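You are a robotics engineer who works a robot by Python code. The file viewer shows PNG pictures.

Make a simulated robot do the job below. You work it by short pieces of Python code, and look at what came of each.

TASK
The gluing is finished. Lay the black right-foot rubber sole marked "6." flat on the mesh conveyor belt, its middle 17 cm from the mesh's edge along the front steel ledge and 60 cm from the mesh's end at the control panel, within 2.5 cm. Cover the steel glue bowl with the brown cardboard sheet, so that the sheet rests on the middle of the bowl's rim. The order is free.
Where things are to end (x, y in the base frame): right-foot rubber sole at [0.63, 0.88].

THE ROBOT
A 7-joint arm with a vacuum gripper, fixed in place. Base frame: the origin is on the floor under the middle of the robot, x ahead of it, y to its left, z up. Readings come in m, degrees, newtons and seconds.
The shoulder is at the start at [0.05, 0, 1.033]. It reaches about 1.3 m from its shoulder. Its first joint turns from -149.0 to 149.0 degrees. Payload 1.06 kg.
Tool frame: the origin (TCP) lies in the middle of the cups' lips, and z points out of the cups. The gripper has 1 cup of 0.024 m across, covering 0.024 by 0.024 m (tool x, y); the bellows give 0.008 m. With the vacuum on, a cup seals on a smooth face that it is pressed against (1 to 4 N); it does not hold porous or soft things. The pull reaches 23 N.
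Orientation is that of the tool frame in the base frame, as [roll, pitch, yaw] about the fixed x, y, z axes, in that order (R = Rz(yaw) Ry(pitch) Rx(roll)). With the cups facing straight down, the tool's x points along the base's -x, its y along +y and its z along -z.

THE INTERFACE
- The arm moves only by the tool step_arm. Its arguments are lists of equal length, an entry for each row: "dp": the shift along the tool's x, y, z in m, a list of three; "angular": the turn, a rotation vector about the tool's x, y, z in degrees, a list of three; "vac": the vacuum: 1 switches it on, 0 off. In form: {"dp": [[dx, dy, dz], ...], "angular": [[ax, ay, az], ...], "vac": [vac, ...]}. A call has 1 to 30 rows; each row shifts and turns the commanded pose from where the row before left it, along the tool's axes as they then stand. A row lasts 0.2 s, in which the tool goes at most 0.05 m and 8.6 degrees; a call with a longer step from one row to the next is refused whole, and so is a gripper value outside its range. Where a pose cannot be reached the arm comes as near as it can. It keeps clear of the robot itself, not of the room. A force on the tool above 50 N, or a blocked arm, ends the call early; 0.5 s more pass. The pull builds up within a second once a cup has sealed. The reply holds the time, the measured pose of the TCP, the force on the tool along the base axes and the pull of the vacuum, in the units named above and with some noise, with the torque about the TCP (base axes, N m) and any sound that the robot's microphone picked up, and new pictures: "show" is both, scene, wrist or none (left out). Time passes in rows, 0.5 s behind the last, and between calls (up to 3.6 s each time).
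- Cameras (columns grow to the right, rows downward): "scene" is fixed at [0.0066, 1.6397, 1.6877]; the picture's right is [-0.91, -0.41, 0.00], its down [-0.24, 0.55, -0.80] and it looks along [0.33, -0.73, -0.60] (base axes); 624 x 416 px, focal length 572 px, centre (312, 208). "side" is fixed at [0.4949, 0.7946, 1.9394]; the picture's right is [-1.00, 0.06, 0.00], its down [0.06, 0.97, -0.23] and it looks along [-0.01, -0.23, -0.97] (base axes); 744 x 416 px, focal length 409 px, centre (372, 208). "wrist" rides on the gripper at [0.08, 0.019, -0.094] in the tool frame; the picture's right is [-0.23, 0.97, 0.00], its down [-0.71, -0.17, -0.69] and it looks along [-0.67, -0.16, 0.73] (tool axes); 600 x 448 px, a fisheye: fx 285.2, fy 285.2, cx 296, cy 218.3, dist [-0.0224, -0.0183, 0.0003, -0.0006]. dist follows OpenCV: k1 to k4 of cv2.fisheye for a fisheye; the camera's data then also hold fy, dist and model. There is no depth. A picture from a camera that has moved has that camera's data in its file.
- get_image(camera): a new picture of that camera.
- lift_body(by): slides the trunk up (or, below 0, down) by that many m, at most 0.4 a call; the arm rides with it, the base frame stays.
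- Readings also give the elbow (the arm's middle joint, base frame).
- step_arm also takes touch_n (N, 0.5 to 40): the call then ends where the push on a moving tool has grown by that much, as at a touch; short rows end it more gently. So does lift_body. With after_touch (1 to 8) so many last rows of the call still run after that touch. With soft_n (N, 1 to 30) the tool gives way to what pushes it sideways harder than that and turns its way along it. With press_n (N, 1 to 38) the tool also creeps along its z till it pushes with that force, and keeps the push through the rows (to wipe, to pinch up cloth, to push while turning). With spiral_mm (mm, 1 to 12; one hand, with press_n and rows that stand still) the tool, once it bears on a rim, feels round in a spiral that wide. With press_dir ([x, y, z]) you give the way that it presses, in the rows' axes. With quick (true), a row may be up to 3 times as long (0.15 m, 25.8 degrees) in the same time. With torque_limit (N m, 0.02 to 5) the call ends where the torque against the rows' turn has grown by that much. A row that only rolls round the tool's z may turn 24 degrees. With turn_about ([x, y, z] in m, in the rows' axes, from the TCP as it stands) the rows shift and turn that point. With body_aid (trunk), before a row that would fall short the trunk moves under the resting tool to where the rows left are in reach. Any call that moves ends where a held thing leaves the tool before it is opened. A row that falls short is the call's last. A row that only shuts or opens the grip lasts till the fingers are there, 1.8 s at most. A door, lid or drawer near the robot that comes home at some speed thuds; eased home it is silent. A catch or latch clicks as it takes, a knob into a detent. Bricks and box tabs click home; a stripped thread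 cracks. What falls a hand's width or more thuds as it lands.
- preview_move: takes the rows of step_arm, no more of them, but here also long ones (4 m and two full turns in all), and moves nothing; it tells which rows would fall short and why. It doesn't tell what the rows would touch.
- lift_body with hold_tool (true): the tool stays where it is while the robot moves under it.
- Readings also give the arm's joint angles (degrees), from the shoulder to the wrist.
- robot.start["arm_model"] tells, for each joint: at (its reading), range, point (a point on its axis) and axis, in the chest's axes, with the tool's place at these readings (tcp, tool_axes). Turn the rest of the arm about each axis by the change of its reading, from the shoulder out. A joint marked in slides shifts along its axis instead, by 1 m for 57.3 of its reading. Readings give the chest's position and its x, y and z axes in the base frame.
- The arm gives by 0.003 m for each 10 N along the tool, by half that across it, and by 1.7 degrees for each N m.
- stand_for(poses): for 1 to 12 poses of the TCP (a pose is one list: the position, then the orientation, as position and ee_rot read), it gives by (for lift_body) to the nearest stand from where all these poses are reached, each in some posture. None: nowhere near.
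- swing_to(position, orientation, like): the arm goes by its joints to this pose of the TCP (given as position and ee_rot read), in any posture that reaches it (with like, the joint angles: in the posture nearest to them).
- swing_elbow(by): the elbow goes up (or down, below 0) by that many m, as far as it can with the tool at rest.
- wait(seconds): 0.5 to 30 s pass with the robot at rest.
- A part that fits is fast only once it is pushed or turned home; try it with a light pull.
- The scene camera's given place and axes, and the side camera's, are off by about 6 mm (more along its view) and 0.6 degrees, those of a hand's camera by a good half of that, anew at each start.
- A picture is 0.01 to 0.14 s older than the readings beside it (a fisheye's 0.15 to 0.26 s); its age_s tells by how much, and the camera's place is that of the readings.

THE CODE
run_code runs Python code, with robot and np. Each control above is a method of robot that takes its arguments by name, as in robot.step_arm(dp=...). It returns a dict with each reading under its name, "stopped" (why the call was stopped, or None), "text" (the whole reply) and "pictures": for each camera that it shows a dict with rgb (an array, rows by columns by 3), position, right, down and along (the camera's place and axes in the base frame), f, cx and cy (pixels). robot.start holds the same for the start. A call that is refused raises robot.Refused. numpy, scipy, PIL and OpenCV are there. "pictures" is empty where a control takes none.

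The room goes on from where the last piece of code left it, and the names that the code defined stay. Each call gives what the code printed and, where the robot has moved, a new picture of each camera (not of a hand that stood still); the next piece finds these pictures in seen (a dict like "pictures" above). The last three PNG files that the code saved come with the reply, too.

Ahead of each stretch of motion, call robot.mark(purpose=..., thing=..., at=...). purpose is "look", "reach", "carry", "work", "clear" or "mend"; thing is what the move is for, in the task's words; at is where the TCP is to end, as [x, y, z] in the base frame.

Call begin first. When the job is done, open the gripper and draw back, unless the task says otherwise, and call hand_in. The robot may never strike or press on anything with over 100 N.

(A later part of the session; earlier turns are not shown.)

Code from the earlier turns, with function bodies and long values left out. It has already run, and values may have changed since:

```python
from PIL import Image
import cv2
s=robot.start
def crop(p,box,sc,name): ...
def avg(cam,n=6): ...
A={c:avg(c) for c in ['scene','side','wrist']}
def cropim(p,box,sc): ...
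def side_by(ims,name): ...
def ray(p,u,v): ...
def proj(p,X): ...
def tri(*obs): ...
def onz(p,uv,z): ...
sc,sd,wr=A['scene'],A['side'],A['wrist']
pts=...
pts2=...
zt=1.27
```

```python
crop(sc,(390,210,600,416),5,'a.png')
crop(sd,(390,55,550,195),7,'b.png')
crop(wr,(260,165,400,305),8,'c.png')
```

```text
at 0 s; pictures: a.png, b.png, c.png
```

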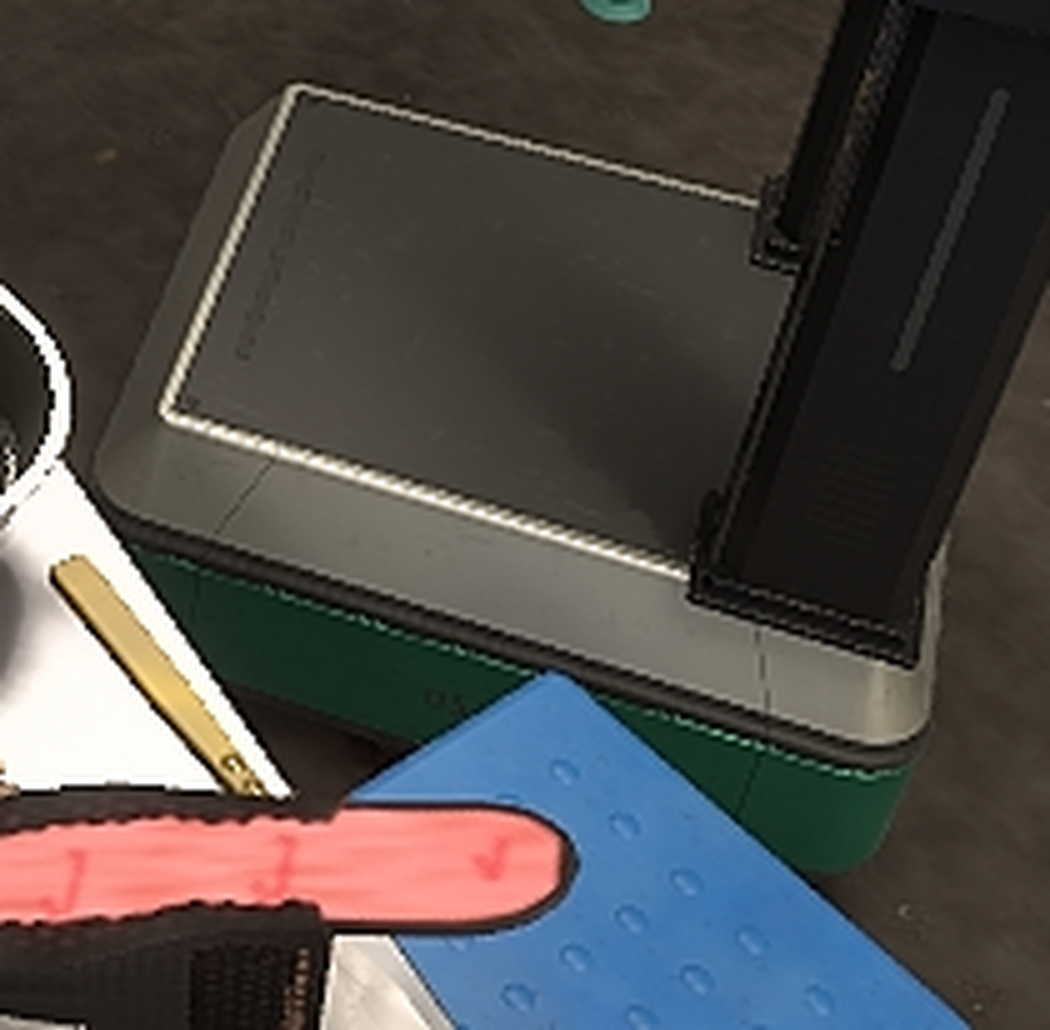

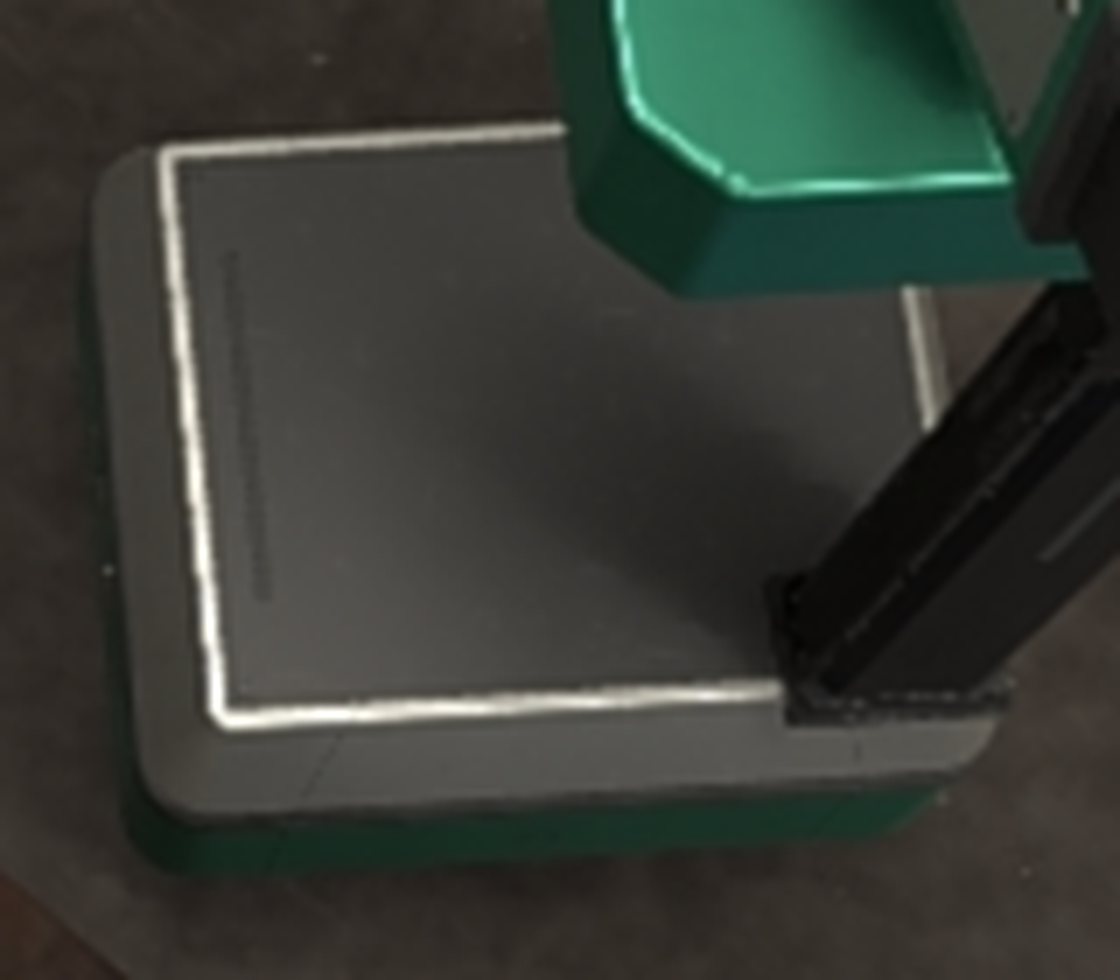

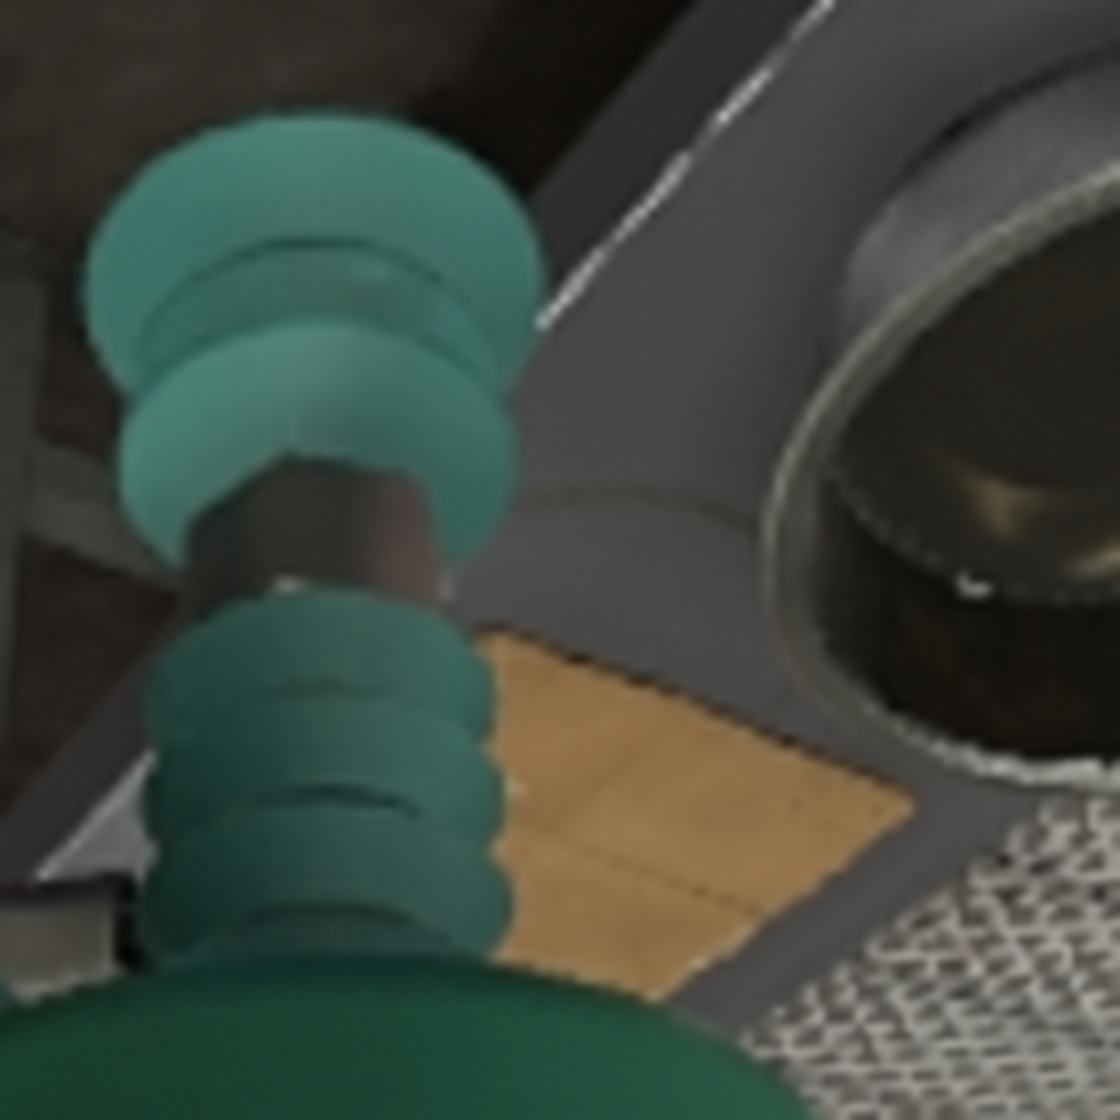

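```python
from scipy.spatial.transform import Rotation as Rot
from scipy.optimize import least_squares
def toolR(r): return Rot.from_euler('xyz',r['ee_rot'],degrees=True).as_matrix()
W={'w0':wr}
obs={
'bl':{'sc':(390+167/5,210+412/5),'sd':(390+222/7,55+720/7),'w0':(50+484/4,535/4)},
'br':{'sc':(390+293/5,210+89/5),'sd':(390+166/7,55+153/7),'w0':(50+211/4,653/4)},
's1':{'sc':(390+565/5,210+770/5),'sd':(440+459/6,195+212/6),'w0':(50+712/4,108/4)},
's2':{'sc':(390+624/5,210+824/5),'sd':(440+518/6,195+244/6),'w0':(50+732/4,46/4)},
's5':{'sc':(390+819/5,210+998/5),'sd':(440+701/6,195+340/6)},
's6':{'sd':(440+348/6,195+442/6),'w0':(50+980/4,176/4)},
'k1':{'sc':(260+715/6,200+908/6),'sd':(440+275/6,195+875/6),'w0':(330+598/5,30+625/5)},
'k2':{'sc':(260+437/6,200+995/6),'sd':(440+148/6,195+1047/6),'w0':(330+742/5,30+765/5)},
'k3':{'sc':(260+741/6,200+932/6),'sd':(440+302/6,195+891/6),'w0':(330+619/5,30+594/5)},
'k4':{'sc':(260+520/6,200+1128/6),'sd':(440+250/6,195+1128/6),'w0':(330+838/5,30+660/5)},
'c3':{'sc':(260+219/6,200+426/6),'sd':(340+373/7,205+632/7),'w0':(260+917/8,165+803/8)},
'cd':{'sc':(260+413/6,200+286/6),'sd':(340+444/7,205+364/7),'w0':(260+514/8,165+787/8)},
'cc':{'sc':(260+175/6,200+322/6),'sd':(340+262/7,205+523/7),'w0':(260+772/8,165+915/8)},
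'c1':{'sc':(260+388/6,200+85/6),'sd':(340+278/7,205+95/7)},
}
for k in ['m6','m4','ledgecorner','pan_bf','pan_bb']: obs[k]={'sc':pts[k][0],'sd':pts[k][1]}
for k in ['pan_tf','pan_tb']: obs[k]={'sc':pts2[k][0],'sd':pts2[k][1]}
known=[('sc',(513,209.7),np.array(s['position'])),('w0',(299.4,202.8),np.array(s['position']))]
def adj(p,x):
    q=dict(p);B=np.stack([p['right'],p['down'],p['along']],1)
    B2=B@Rot.from_rotvec(x[3:6]).as_matrix()
    q['position']=p['position']+B@x[:3];q['right'],q['down'],q['along']=B2.T;return q
def cams(x):
    C={'sc':adj(sc,x[0:6]),'sd':adj(sd,x[6:12])}
    for i,k in enumerate(W):C[k]=adj(adj(W[k],x[12:18]),x[18+6*i:24+6*i])
    return C
def BA():
    names=list(obs);n0=18+6*len(W);C0=cams(np.zeros(n0))
    X0=np.concatenate([tri(*[(C0[c],uv) for c,uv in obs[k].items()])[0] for k in names])
    def res(x):
        C=cams(x);X=dict(zip(names,x[n0:].reshape(-1,3)));r=[]
        for k in names:
            for c,uv in obs[k].items(): r+=list((proj(C[c],X[k])-uv)/0.5)
        for c,uv,Xk in known:r+=list((proj(C[c],Xk)-uv)/(0.6 if c[0]=='s' else 2))
        sg=np.array([.004,.004,.008,.007,.007,.007])
        r+=list(x[:6]/sg)+list(x[6:12]/sg)+list(x[12:18]/(sg*.55))
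        for i in range(len(W)): r+=list(x[18+6*i:24+6*i]/np.array([.0005]*3+[.001]*3))
        r+=list((X['bl']-X['br']*[1,-1,1])/0.002)
        for a,b,d in [('c1','c3',0),('cd','c3',0),('cc','c3',0),('ledgecorner','c3',-.003),('k1','c3',0.001),('k2','c3',.001),('k4','c3',.001),('m4','m6',0),('s1','s5',0),('s1','s6',0)]:
            r.append((X[a][2]-X[b][2]-d)/0.0015)
        return np.array(r)
    o=least_squares(res,np.concatenate([np.zeros(n0),X0]),loss='soft_l1')
    return o,cams(o.x),dict(zip(names,o.x[n0:].reshape(-1,3).round(4)))
o,C,X=BA()
print(o.cost,o.x[:18].reshape(3,6).round(4))
for k in X:print(k,X[k],{c:(proj(C[c],X[k])-uv).round(1).tolist() for c,uv in obs[k].items()})
def ortho(p,cx,cy,half,z,n=800):
    g=np.linspace(-half,half,n);xx,yy=np.meshgrid(cx+g,cy-g)
    uv=proj(p,np.stack([xx,yy,np.full_like(xx,z)],-1))
    return cv2.remap(np.asarray(p['rgb']).astype(np.uint8),(uv[...,0]-.5).astype(np.float32),(uv[...,1]-.5).astype(np.float32),cv2.INTER_CUBIC)
Image.fromarray(ortho(C['sc'],0.77,0.34,0.2,X['m6'][2])).save('a.png')
Image.fromarray(ortho(C['sd'],0.68,0.42,0.3,X['m6'][2],1200)).save('b.png')
Image.fromarray(ortho(C['sd'],0.6,0.7,0.5,X['c3'][2],1000)).save('c.png')
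```

```text
11.463216603636306 [[-0.002   0.0006  0.0109 -0.0086 -0.0034 -0.0003]
 [-0.0021  0.0022 -0.0063 -0.0055  0.0029 -0.0002]
 [-0.0004  0.0002  0.0021 -0.0009 -0.0004  0.0034]]
bl [0.2372 0.1954 0.2429] {'sc': [-0.2, 0.2], 'sd': [-0.1, -0.5], 'w0': [0.1, 0.1]}
br [ 0.2395 -0.1953  0.2427] {'sc': [0.5, -0.2], 'sd': [-0.0, 0.3], 'w0': [-0.1, -0.1]}
s1 [-0.0545  0.5755  0.4578] {'sc': [-0.1, -0.1], 'sd': [0.1, 0.0], 'w0': [-0.0, -0.0]}
s2 [-0.088   0.5974  0.4573] {'sc': [0.0, 0.1], 'sd': [0.1, 0.0], 'w0': [-0.0, 0.2]}
s5 [-0.1891  0.6624  0.458 ] {'sc': [0.1, 0.1], 'sd': [-0.2, -0.0]}
s6 [0.0321 0.7103 0.4578] {'sd': [0.0, -0.1], 'w0': [0.1, -0.0]}
k1 [0.1894 0.9217 0.7794] {'sc': [-0.1, -0.2], 'sd': [0.6, 0.2], 'w0': [-0.1, 0.1]}
k2 [0.2578 0.9909 0.7801] {'sc': [0.4, -0.1], 'sd': [-0.3, 0.1], 'w0': [0.2, 0.1]}
k3 [0.1784 0.9285 0.7798] {'sc': [-0.2, 0.1], 'sd': [0.5, -0.1], 'w0': [-0.1, 0.1]}
k4 [0.2161 1.0269 0.7808] {'sc': [0.0, -0.1], 'sd': [-0.2, 0.0], 'w0': [0.2, -0.1]}
c3 [0.4341 0.7839 0.7802] {'sc': [-0.0, -0.0], 'sd': [-0.2, -0.4], 'w0': [0.2, -0.3]}
cd [0.3977 0.6809 0.7809] {'sc': [0.0, 0.1], 'sd': [-0.1, 0.1], 'w0': [-0.1, -0.0]}
cc [0.4746 0.7401 0.7812] {'sc': [-0.3, 0.4], 'sd': [0.2, 0.2], 'w0': [-0.6, 0.1]}
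c1 [0.4578 0.5653 0.7806] {'sc': [0.1, 0.2], 'sd': [-0.2, -0.0]}
m6 [0.7684 0.3308 0.7928] {'sc': [-0.0, -0.1], 'sd': [0.1, 0.0]}
m4 [0.5832 0.5125 0.793 ] {'sc': [-0.1, 0.1], 'sd': [0.0, -0.1]}
ledgecorner [0.8347 0.1317 0.7769] {'sc': [-0.2, -0.1], 'sd': [0.2, -0.0]}
pan_bf [0.6597 0.5748 0.9817] {'sc': [0.1, -0.0], 'sd': [-0.1, 0.0]}
pan_bb [0.7334 0.6527 0.9818] {'sc': [0.1, -0.0], 'sd': [-0.1, 0.1]}
pan_tf [0.6605 0.5748 1.2676] {'sc': [0.4, -0.0], 'sd': [-0.3, 0.1]}
pan_tb [0.734  0.651  1.2652] {'sc': [-0.3, -0.0], 'sd': [0.2, -0.1]}
at 0 s; pictures: a.png, b.png, c.png
```

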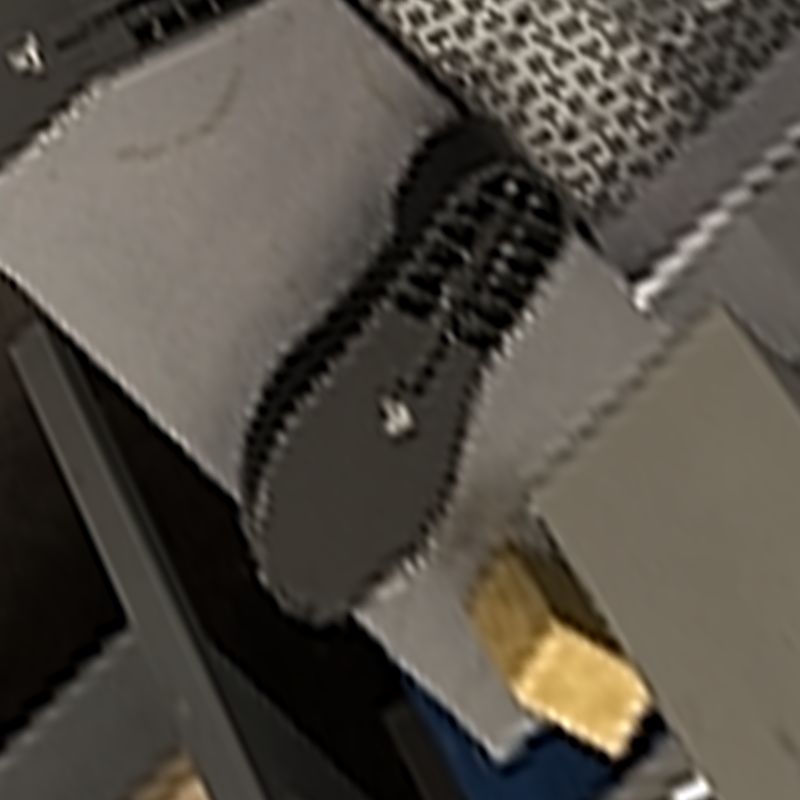

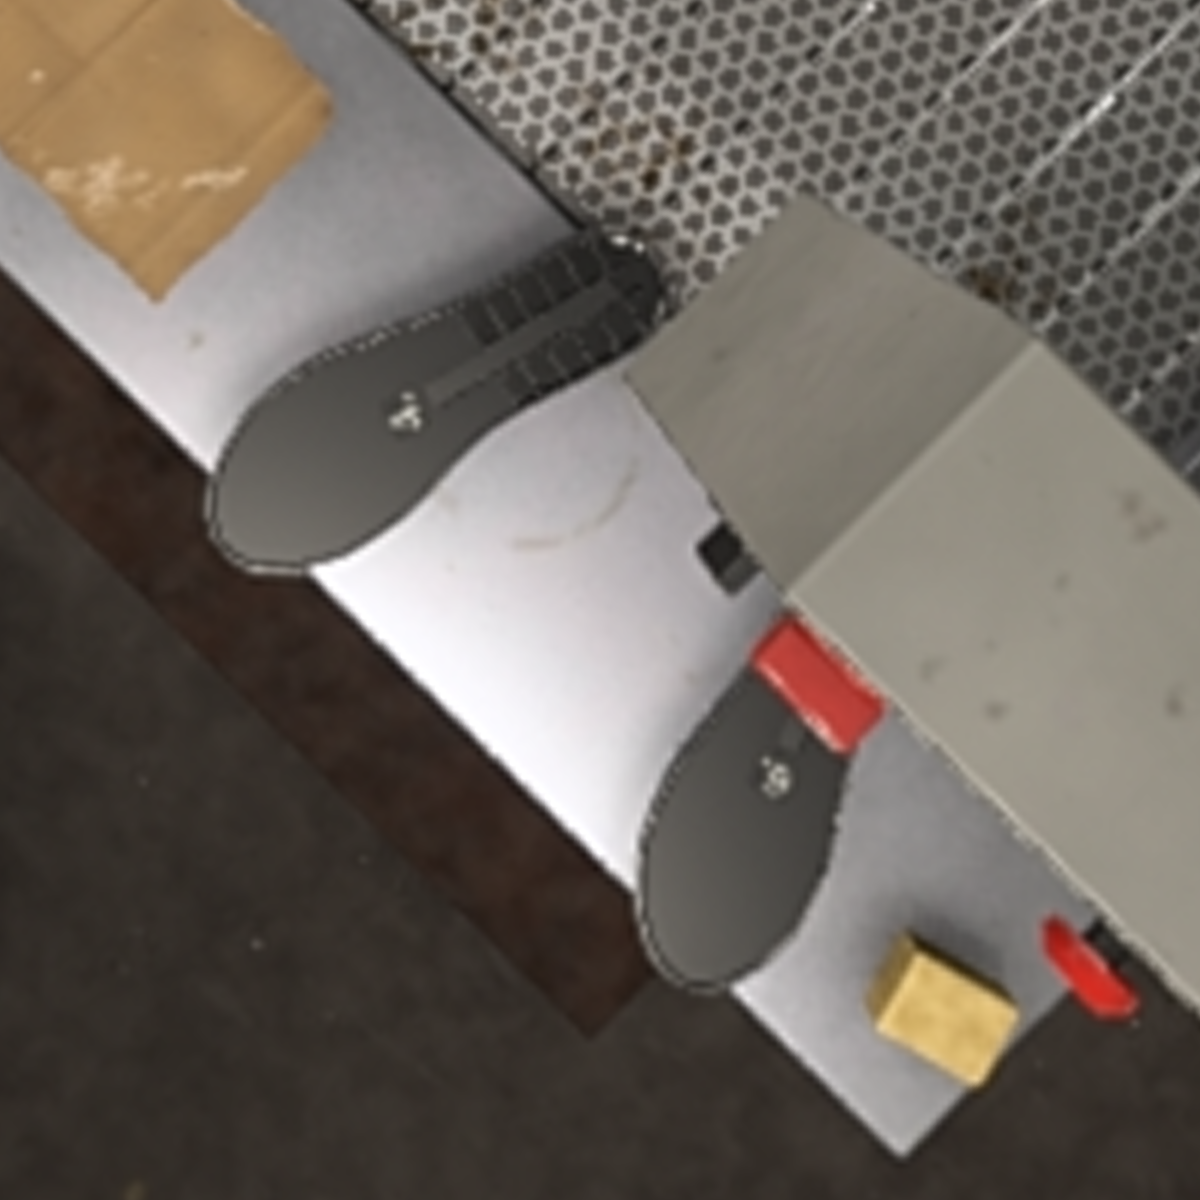

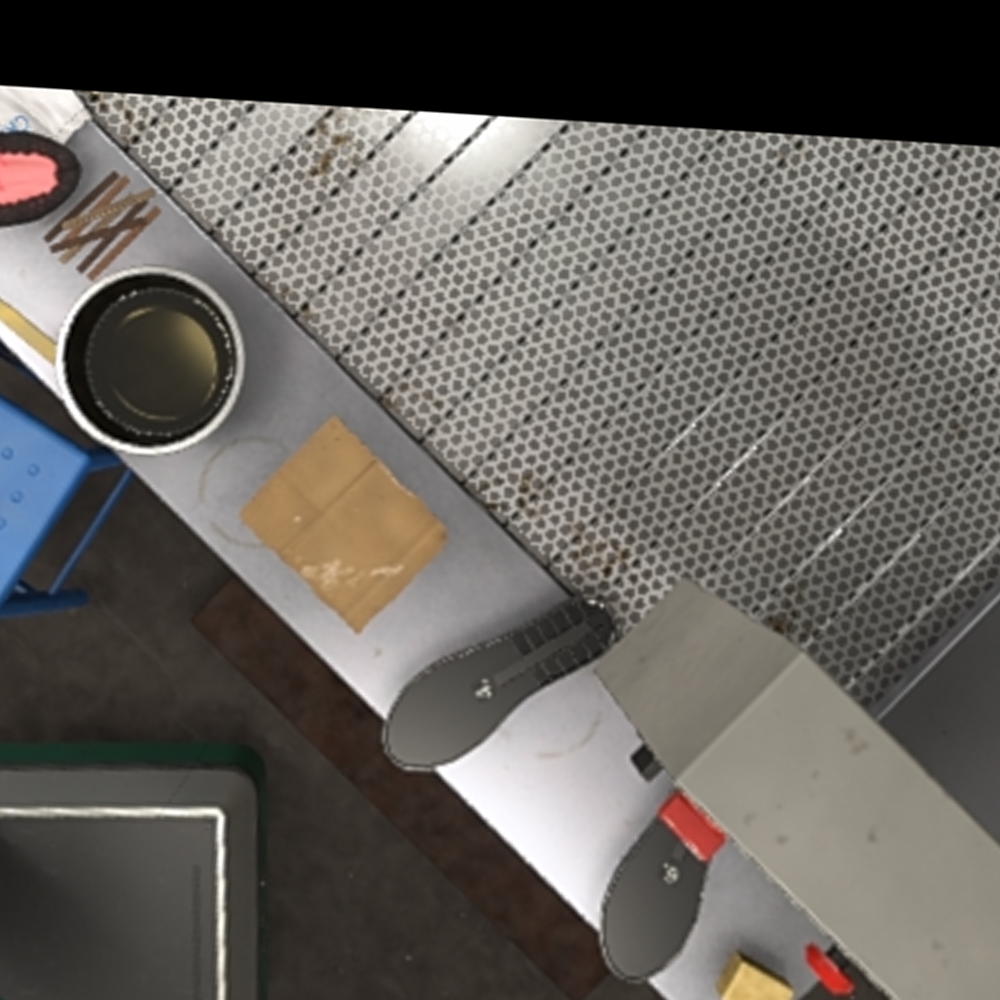

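```python
from scipy.ndimage import map_coordinates, gaussian_filter
def gray(a): return np.asarray(a).astype(float).mean(-1)
for z in np.arange(0.756,0.786,0.002):
    a=gray(ortho(C['sc'],0.6,0.9,0.1,z,200));b=gray(ortho(C['sd'],0.6,0.9,0.1,z,200))
    a-=gaussian_filter(a,8);b-=gaussian_filter(b,8)
    print(round(z,3),round(np.corrcoef(a.ravel(),b.ravel())[0,1],2),end='; ')
print()
# bowl rim: middle of bright band, hand-picked points
rim={'sd':[(340+x/7,205+y/7) for x,y in [(845,511),(1076,745),(855,984),(619,745),(690,572),(1010,580),(1015,912),(688,915)]],
'sc':[(260+x/6,200+y/6) for x,y in [(590,357),(855,535),(600,714),(347,530),(430,398),(770,402),(780,658),(425,658)]],
'w0':[(330+x/5,30+y/5) for x,y in [(450,762),(662,900),(370,1156),(138,1025),(260,833),(560,1072),(600,795),(200,1128)]]}
th=np.linspace(0,2*np.pi,2000)
def rr(x):
    Pn=np.stack([x[0]+x[3]*np.cos(th),x[1]+x[3]*np.sin(th),np.full_like(th,x[2])],1)
    return np.array([np.linalg.norm(proj(C[c],Pn)-uv,axis=1).min() for c in rim for uv in rim[c]])
ob=least_squares(rr,[0.265,0.835,0.86,0.083]);print('bowl',ob.x.round(4),rr(ob.x).round(1))
im=ortho(C['sd'],0.44,0.67,0.15,0.7805,600).astype(int)
m=((im[...,0]-im[...,2])>35).astype(np.uint8)
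n,l,st,ce=cv2.connectedComponentsWithStats(m);i=1+st[1:,4].argmax()
cn=max(cv2.findContours((l==i).astype(np.uint8),cv2.RETR_EXTERNAL,cv2.CHAIN_APPROX_NONE)[0],key=len)
M=cv2.moments(cn);k=0.3/599
print('card centroid',0.29+k*M['m10']/M['m00'],0.82-k*M['m01']/M['m00']);rc=cv2.minAreaRect(cn);print(0.29+k*rc[0][0],0.82-k*rc[0][1],np.array(rc[1])*k,rc[2])
Image.fromarray(ortho(C['sc'],0.7,0.75,0.5,0.772,1000)).save('a.png')
for k in ['red_near_top','blk_top']: print(k,tri((C['sc'],pts2[k][0]),(C['sd'],pts2[k][1])))
```

```text
0.756 0.35; 0.758 0.18; 0.76 -0.1; 0.762 -0.25; 0.764 -0.17; 0.766 0.15; 0.768 0.58; 0.77 0.75; 0.772 0.46; 0.774 0.03; 0.776 -0.23; 0.778 -0.28; 0.78 -0.14; 0.782 0.07; 0.784 0.15; 0.786 0.04; 
bowl [0.264  0.8363 0.8459 0.0854] [0.2 0.  0.2 0.2 0.6 0.8 0.3 0.7 0.4 0.3 0.1 0.5 0.4 0.9 1.7 0.4 0.1 0.9
 0.6 0.4 0.1 0.8 0.1 0.2]
card centroid 0.44481813451249164 0.6753001315808353
0.44520835710885326 0.6750926705234636 [0.17452708 0.1427235 ] 44.45085525512695
red_near_top (array([0.6678, 0.5297, 1.1936]), [0.0002, 0.0002])
blk_top (array([0.6788, 0.5202, 1.0729]), [0.001, 0.001])
at 0 s; pictures: a.png
```

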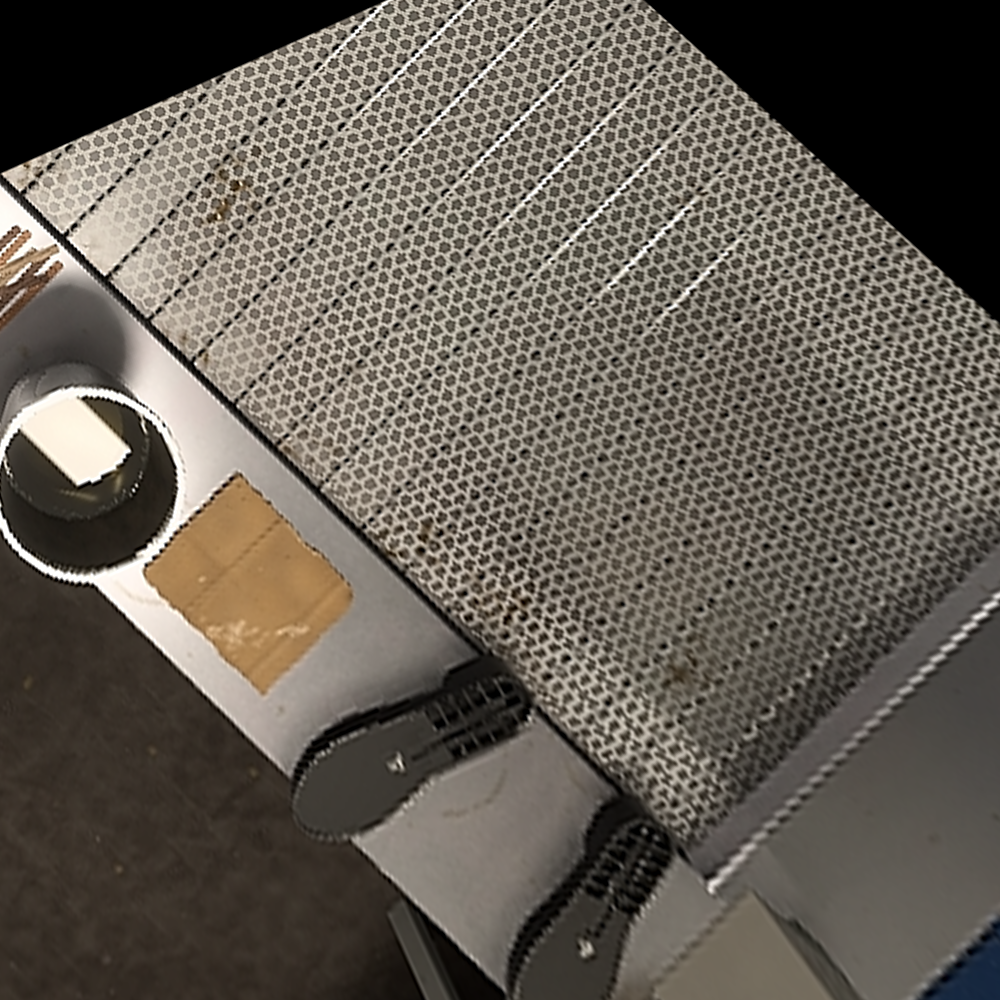

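```python
from scipy.interpolate import CubicSpline, PchipInterpolator
from scipy.spatial.transform import Slerp
last=s
def Rdown(yaw): return Rot.from_euler('z',yaw,degrees=True).as_matrix()@np.diag([-1.,1,-1])
def bez(cp,n=400):
    from math import comb
    cp=np.array(cp,float);t=np.linspace(0,1,n)[:,None];k=len(cp)-1
    return sum(comb(k,i)*t**i*(1-t)**(k-i)*cp[i] for i in range(k+1))
def plan(curve,R1,vmax=0.04,ramp=3,nmin=3):
    R0=toolR(last);d=np.r_[0,np.cumsum(np.linalg.norm(np.diff(curve,axis=0),axis=1))];L=d[-1]
    n=nmin
    while True:
        w=np.minimum(1,np.minimum(np.arange(n)+.7,np.arange(n)[::-1]+.5)/ramp)
        if L*w.max()/w.sum()<=vmax:break
        n+=1
    f=np.r_[0,np.cumsum(w)/w.sum()].clip(0,1)
    Pn=np.stack([np.interp(f*L,d,curve[:,i]) for i in range(3)],1)
    Rs=Slerp([0,1],Rot.from_matrix([R0,R1]))(f).as_matrix()
    dp=[(Rs[i].T@(Pn[i+1]-Pn[i])).tolist() for i in range(n)]
    an=[Rot.from_matrix(Rs[i].T@Rs[i+1]).as_rotvec(degrees=True).tolist() for i in range(n)]
    return dp,an,Pn
def run(dp,an,vac,**kw):
    global last
    last=robot.step_arm(dp=dp,angular=an,vac=vac if isinstance(vac,list) else [vac]*len(dp),**kw);print(last['text']);return last
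p0=np.array(last['position'])
dp,an,Pn=plan(bez([p0,[0.25,0.52,1.03],[0.55,0.385,0.98]]),Rdown(-28))
print(len(dp),robot.preview_move(dp=dp,angular=an,vac=[0]*len(dp))['text'])
e=Rot.from_matrix(Rdown(-28)).as_euler('xyz',degrees=True).tolist()
print(robot.stand_for(poses=[[0.766,0.327,0.79]+e,[0.622,0.864,0.78]+e,[0.445,0.675,0.775]+e,[0.264,0.836,0.85]+e])['text'])
robot.mark(purpose='reach',thing='right-foot rubber sole marked "6."',at=[0.766,0.327,0.793])
run(dp,an,0)
```

```text
19 every row is in reach
by: 0.0
clock: 4.2
position: [0.55, 0.3831, 0.9795]
ee_rot: [-179.9, 0.0, 152.2]
ft_force: [-0.3, -0.4, 0.0]
torque: [-0.02, 0.03, 0.01]
pull: 0.1
joint angles: [-37.4, 102.5, 5.4, 4.1, 0.0, -102.6, 65.3]
elbow: [0.4722, 0.3268, 1.1511]
joints allow a turn about the tool's z of: [100.0, -230.0]
trunk travel left (down, up): [-0.528, 0.182]
chest position: [0.0003, 0.0002, 1.0332]
chest axes: [[1.0, 0.0, 0.0], [0.0, 1.0, -0.0001], [0.0, 0.0001, 1.0]]
at 4 s; pictures: scene, wrist, side
```

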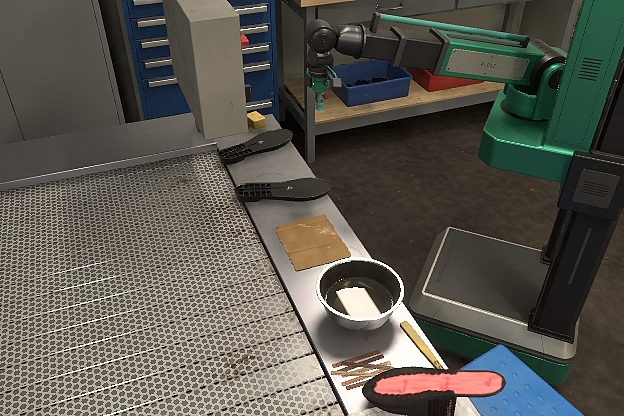

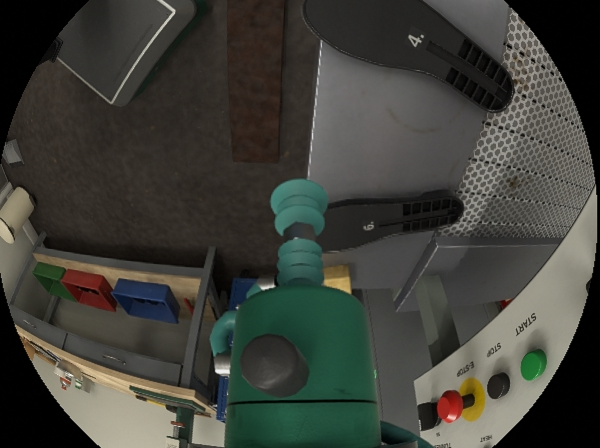

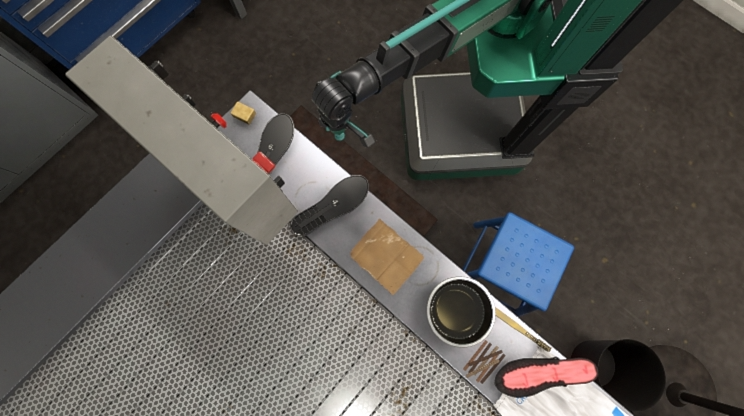

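```python
B={c:avg(c,4) for c in ['scene','side','wrist']}
W['w1']=B['wrist']
crop(B['wrist'],(310,160,600,448),4,'a.png')
crop(B['wrist'],(290,0,540,130),5,'b.png')
side_by([cropim(B['scene'],(290,10,370,120),8),cropim(B['side'],(300,50,380,160),8)],'c.png')
print(proj(C['sc'],last['position']),proj(C['sd'],last['position']))
```

```text
[320.71888291 107.31804231] [340.02482408 134.41680399]
at 4 s; pictures: a.png, b.png, c.png
```

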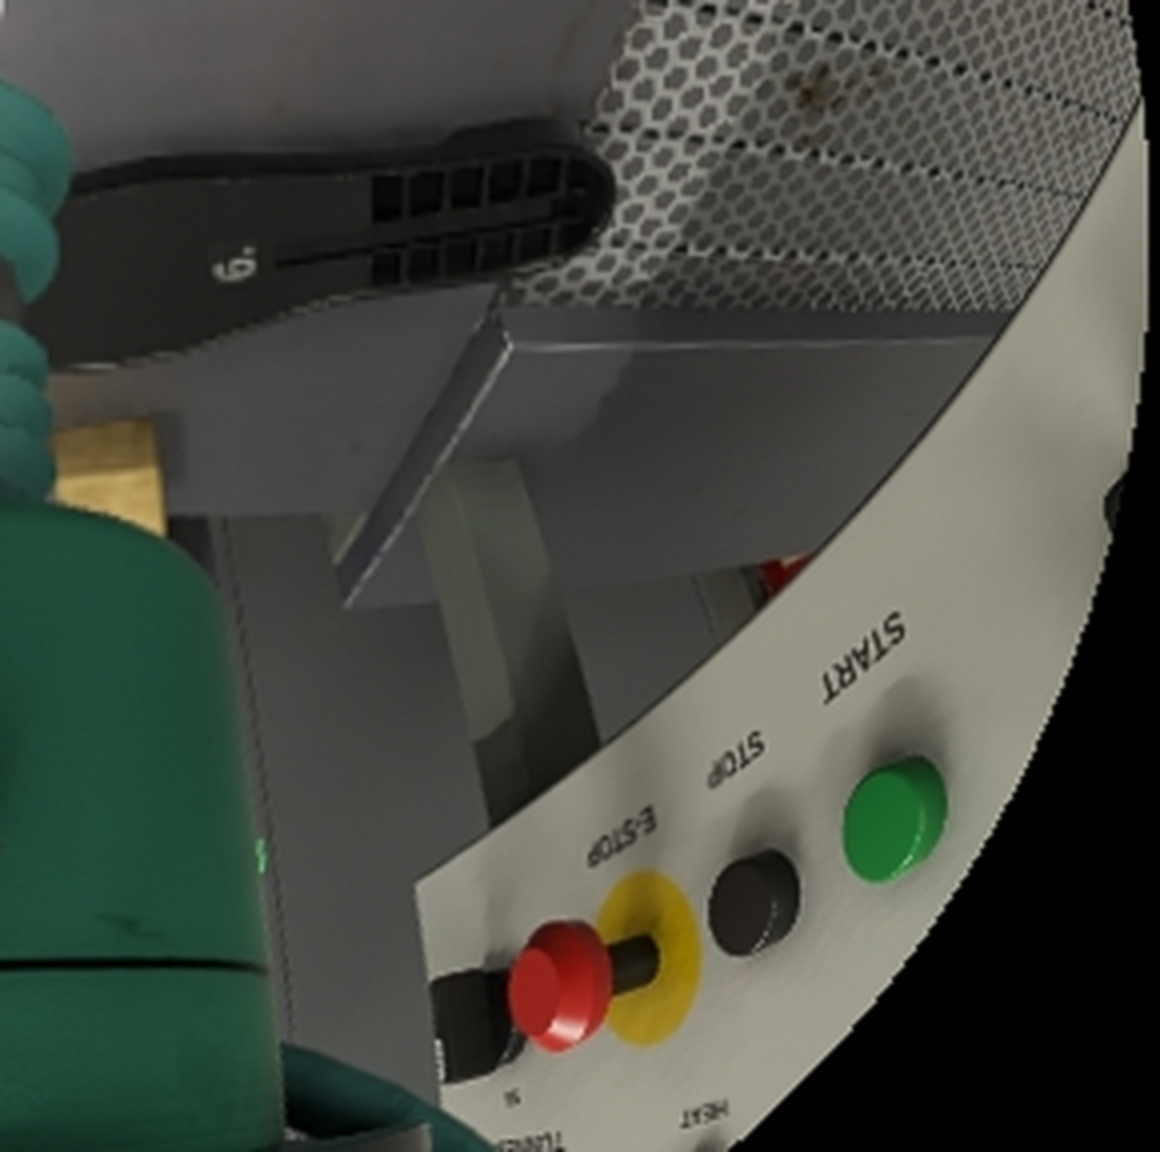

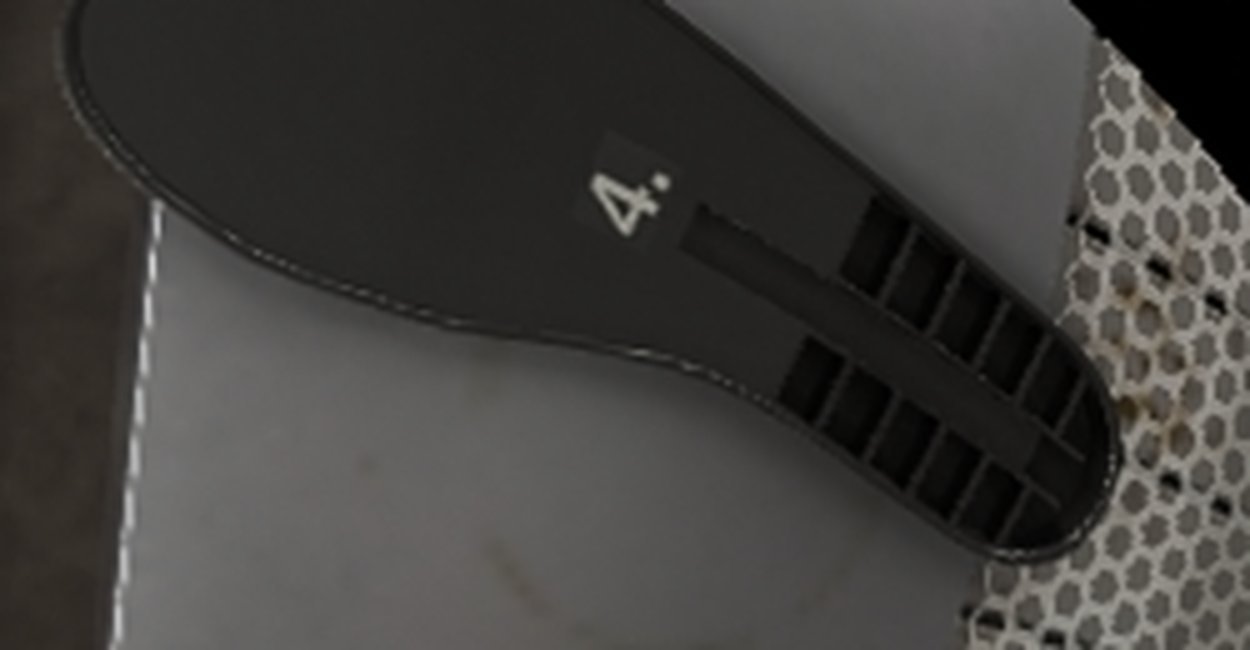

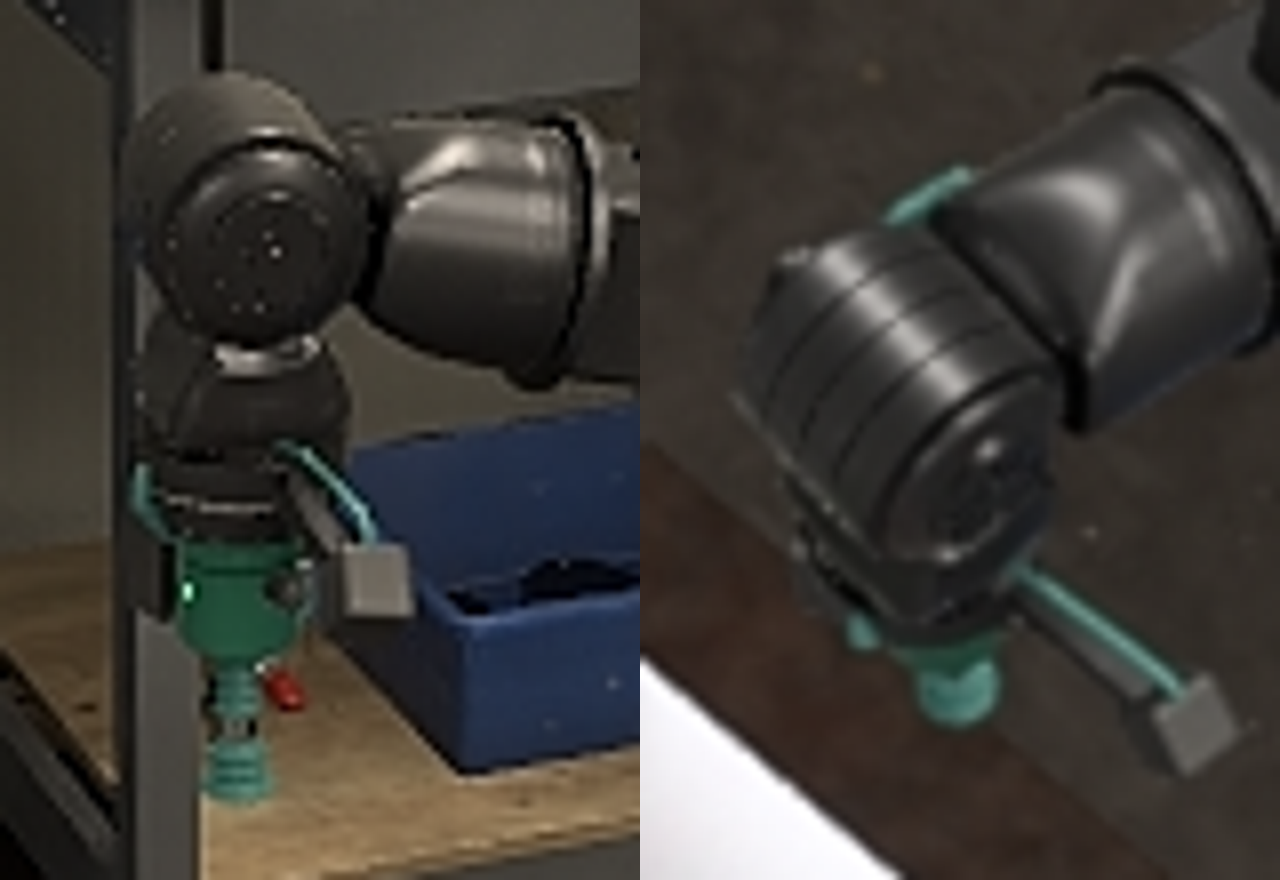

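```python
r=robot.get_image(camera='wrist');print(r['text'],r['pictures']['wrist']['position'],W['w1']['position'])
def tcp_of(p):
    B0=np.stack([s['pictures']['wrist'][k] for k in ['right','down','along']],1);v=B0.T@(np.array(s['position'])-s['pictures']['wrist']['position'])
    return p['position']+np.stack([p[k] for k in ['right','down','along']],1)@v
t1=tcp_of(W['w1']);print(t1)
known+=[('sc',(319.75,108.1),t1),('sd',(339.75,135.75),t1)]
obs['m6']['w1']=(310+236/4,160+264/4);obs['m4']['w1']=(290+626/5,195/5)
obs['estop']={'sd':(200+120/6,80+235/6),'w1':(310+533/4,160+991/4)}
obs['cover']={'sc':(190+214/8,100+343/8),'w1':(310+511/4,160+347/4)}
obs['br']['w1']=(111,102)
o,C,X=BA()
print(o.cost,o.x[:18].reshape(3,6).round(4))
for k in ['m6','m4','estop','cover','br','c3','pan_bf','pan_bb']:print(k,X[k],{c:(proj(C[c],X[k])-uv).round(1).tolist() for c,uv in obs[k].items()})
pf=onz(C['w1'],(310+415/4,160+885/4),X['pan_bf'][2]);print('far bottom',pf)
u=(pf-X['pan_bf']);u/=np.linalg.norm(u);nrm=np.array([u[1],-u[0],0]);print(u,nrm)
def onface(uv,off=0):
    o_,d=ray(C['w1'],*uv);return o_+d*((X['pan_bf']+off*nrm-o_)@nrm)/(d@nrm)
for nme,uv in dict(estopbase=(310+648/4,160+958/4),stop=(310+765/4,160+897/4),start=(310+905/4,160+812/4)).items():print(nme,onface(uv).round(3))
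for k in ['estop','m6']:print(k,(X[k]-X['pan_bf'])@u,(X[k]-X['pan_bf'])@nrm)
print('cover far corner',onz(C['w1'],(310+345/4,160+608/4),X['cover'][2]))
def gam(a,g=0.6): return (255*(a/255.)**g).astype(np.uint8)
Image.fromarray(gam(ortho(C['w1'],0.77,0.34,0.2,X['m6'][2]))).save('a.png')
Image.fromarray(gam(ortho(C['sd'],0.77,0.34,0.2,X['m6'][2]))).save('b.png')
Image.fromarray(gam(ortho(C['sc'],0.77,0.34,0.2,X['m6'][2]))).save('c.png')
```

```text
taken [0.4895 0.4371 1.0743] [0.4895 0.4371 1.0743]
[0.55046578 0.38431498 0.97915817]
14.071841301693897 [[-0.0034  0.0015  0.0102 -0.0072 -0.002   0.0012]
 [-0.0016  0.0002 -0.0091 -0.0056  0.0025  0.0027]
 [-0.0002 -0.      0.0015 -0.0019 -0.0012  0.0034]]
m6 [0.7685 0.3276 0.7924] {'sc': [0.1, 0.1], 'sd': [0.1, 0.1], 'w1': [-0.0, 0.2]}
m4 [0.5841 0.5096 0.7926] {'sc': [-0.2, 0.1], 'sd': [-0.2, -0.3], 'w1': [-0.1, -0.1]}
estop [0.8264 0.3543 1.0523] {'sd': [0.0, -0.4], 'w1': [0.2, -0.1]}
cover [0.8831 0.3947 0.7995] {'sc': [-0.1, -0.2], 'w1': [-0.1, -0.1]}
br [ 0.2376 -0.195   0.2451] {'sc': [0.5, -0.2], 'sd': [0.1, 0.5], 'w0': [-0.2, -0.2], 'w1': [0.2, 0.3]}
c3 [0.4345 0.7832 0.7805] {'sc': [-0.1, 0.0], 'sd': [-0.1, -0.2], 'w0': [0.1, -0.3]}
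pan_bf [0.6601 0.5724 0.9819] {'sc': [0.1, -0.0], 'sd': [-0.1, 0.1]}
pan_bb [0.7342 0.6503 0.9819] {'sc': [0.1, 0.0], 'sd': [-0.1, 0.1]}
far bottom [0.9539 0.2802 0.9819]
[ 0.70903481 -0.70517349  0.        ] [-0.70517349 -0.70903481  0.        ]
estopbase [0.848 0.386 1.054]
stop [0.808 0.425 1.053]
start [0.769 0.464 1.053]
estop 0.2717108253451615 0.037370140356321115
m6 0.24948584218860262 0.0971309144785719
cover far corner [1.038  0.2414 0.7995]
at 4 s; pictures: a.png, b.png, c.png
```

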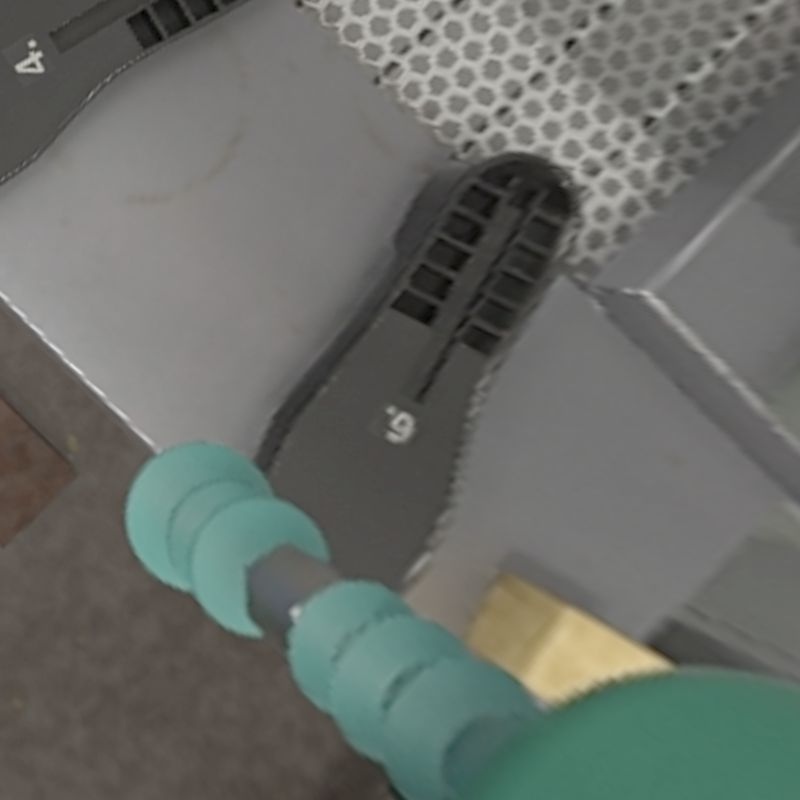

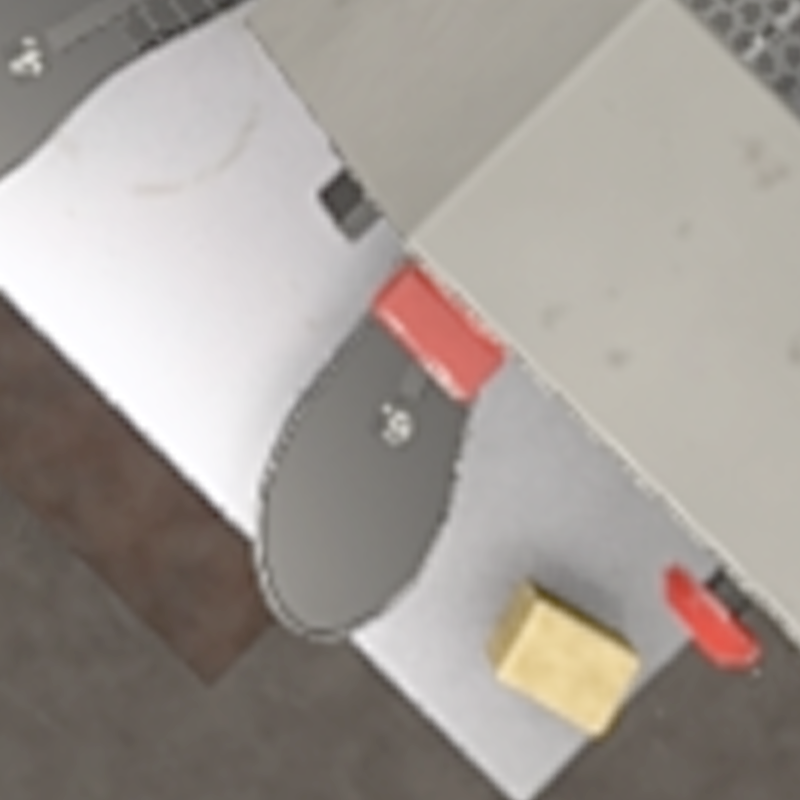

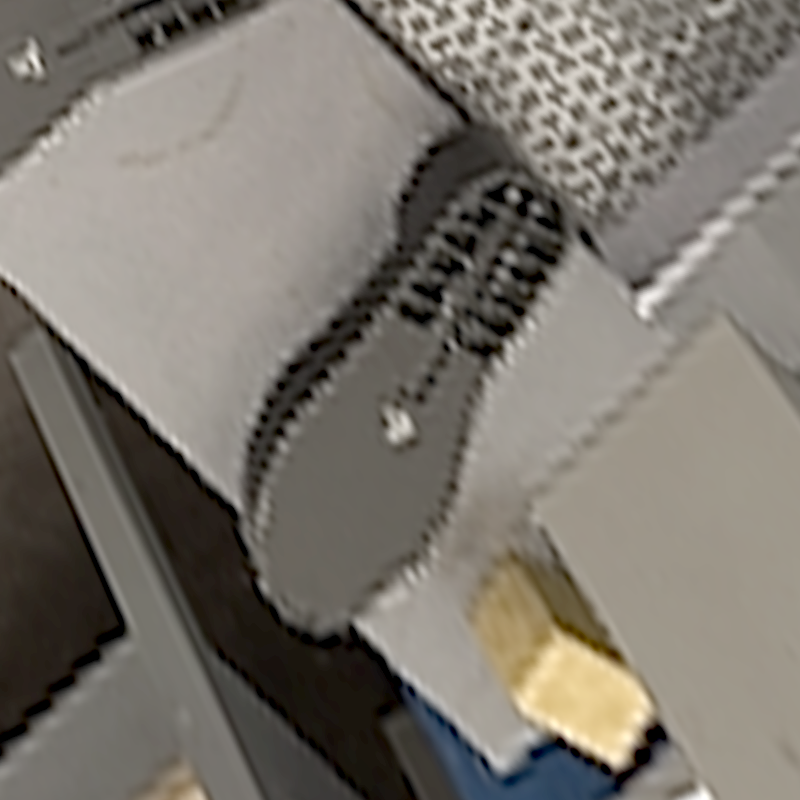

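```python
ax=np.array([0.428,0.904,0]) # toe -> heel
tilt=Rot.from_rotvec(np.cross([0,0,1],-ax)*np.radians(2.0)).as_matrix()
Rg=tilt@Rdown(-28);up=-Rg[:,2];print(up)
g=np.array([0.7655,0.3268,0.7924]);pre=g+0.014*up
p0=np.array(last['position'])
dp,an,Pn=plan(bez([p0,[0.68,0.32,0.93],g+0.085*up+0.004*nrm,pre]),Rg,vmax=0.035,ramp=3.5)
print(np.c_[Pn.round(3),((Pn-X['pan_bf'])@nrm).round(3)])
robot.mark(purpose='reach',thing='right-foot rubber sole marked "6."',at=g.tolist())
run(dp,an,0)
if not last['stopped']:
    run([[0,0,0.003]]*8,[[0,0,0]]*8,1,touch_n=2.5)
```

```text
[-0.01493698 -0.03154914  0.99939058]
[[0.55  0.383 0.98  0.212]
 [0.556 0.38  0.977 0.21 ]
 [0.57  0.374 0.972 0.204]
 [0.593 0.364 0.962 0.195]
 [0.622 0.352 0.949 0.183]
 [0.651 0.343 0.935 0.169]
 [0.68  0.335 0.918 0.154]
 [0.708 0.329 0.899 0.139]
 [0.733 0.325 0.876 0.124]
 [0.753 0.324 0.848 0.11 ]
 [0.762 0.325 0.826 0.103]
 [0.765 0.326 0.811 0.101]
 [0.765 0.326 0.806 0.1  ]]
clock: 6.9
position: [0.7643, 0.3282, 0.8084]
ee_rot: [178.1, -0.1, 151.6]
ft_force: [-0.8, 0.1, -1.0]
torque: [-0.02, 0.03, -0.02]
pull: 0.1
joint angles: [-24.3, 87.6, 9.3, 8.1, 1.3, -86.1, 52.5]
elbow: [0.6718, 0.2789, 1.0048]
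joints allow a turn about the tool's z of: [120.0, -220.0]
trunk travel left (down, up): [-0.528, 0.182]
chest position: [0.0003, 0.0002, 1.0332]
chest axes: [[1.0, 0.0, 0.0], [0.0, 1.0, -0.0001], [0.0, 0.0001, 1.0]]
clock: 8.4
position: [0.7661, 0.3282, 0.7975]
ee_rot: [178.1, -0.1, 151.6]
ft_force: [0.1, 0.4, 0.1]
torque: [0.01, -0.02, -0.03]
pull: 23.1
joint angles: [-24.3, 86.9, 9.3, 8.1, 1.3, -85.4, 52.5]
elbow: [0.6708, 0.2826, 0.9977]
joints allow a turn about the tool's z of: [120.0, -220.0]
trunk travel left (down, up): [-0.528, 0.182]
chest position: [0.0003, 0.0002, 1.0332]
chest axes: [[1.0, 0.0, 0.0], [0.0, 1.0, -0.0001], [0.0, 0.0001, 1.0]]
stopped in row 5: the force on the tool changed by as much as was asked; the commanded pose now lies on the row's line, as far along as the tool got
at 8 s; pictures: scene, wrist, side
```

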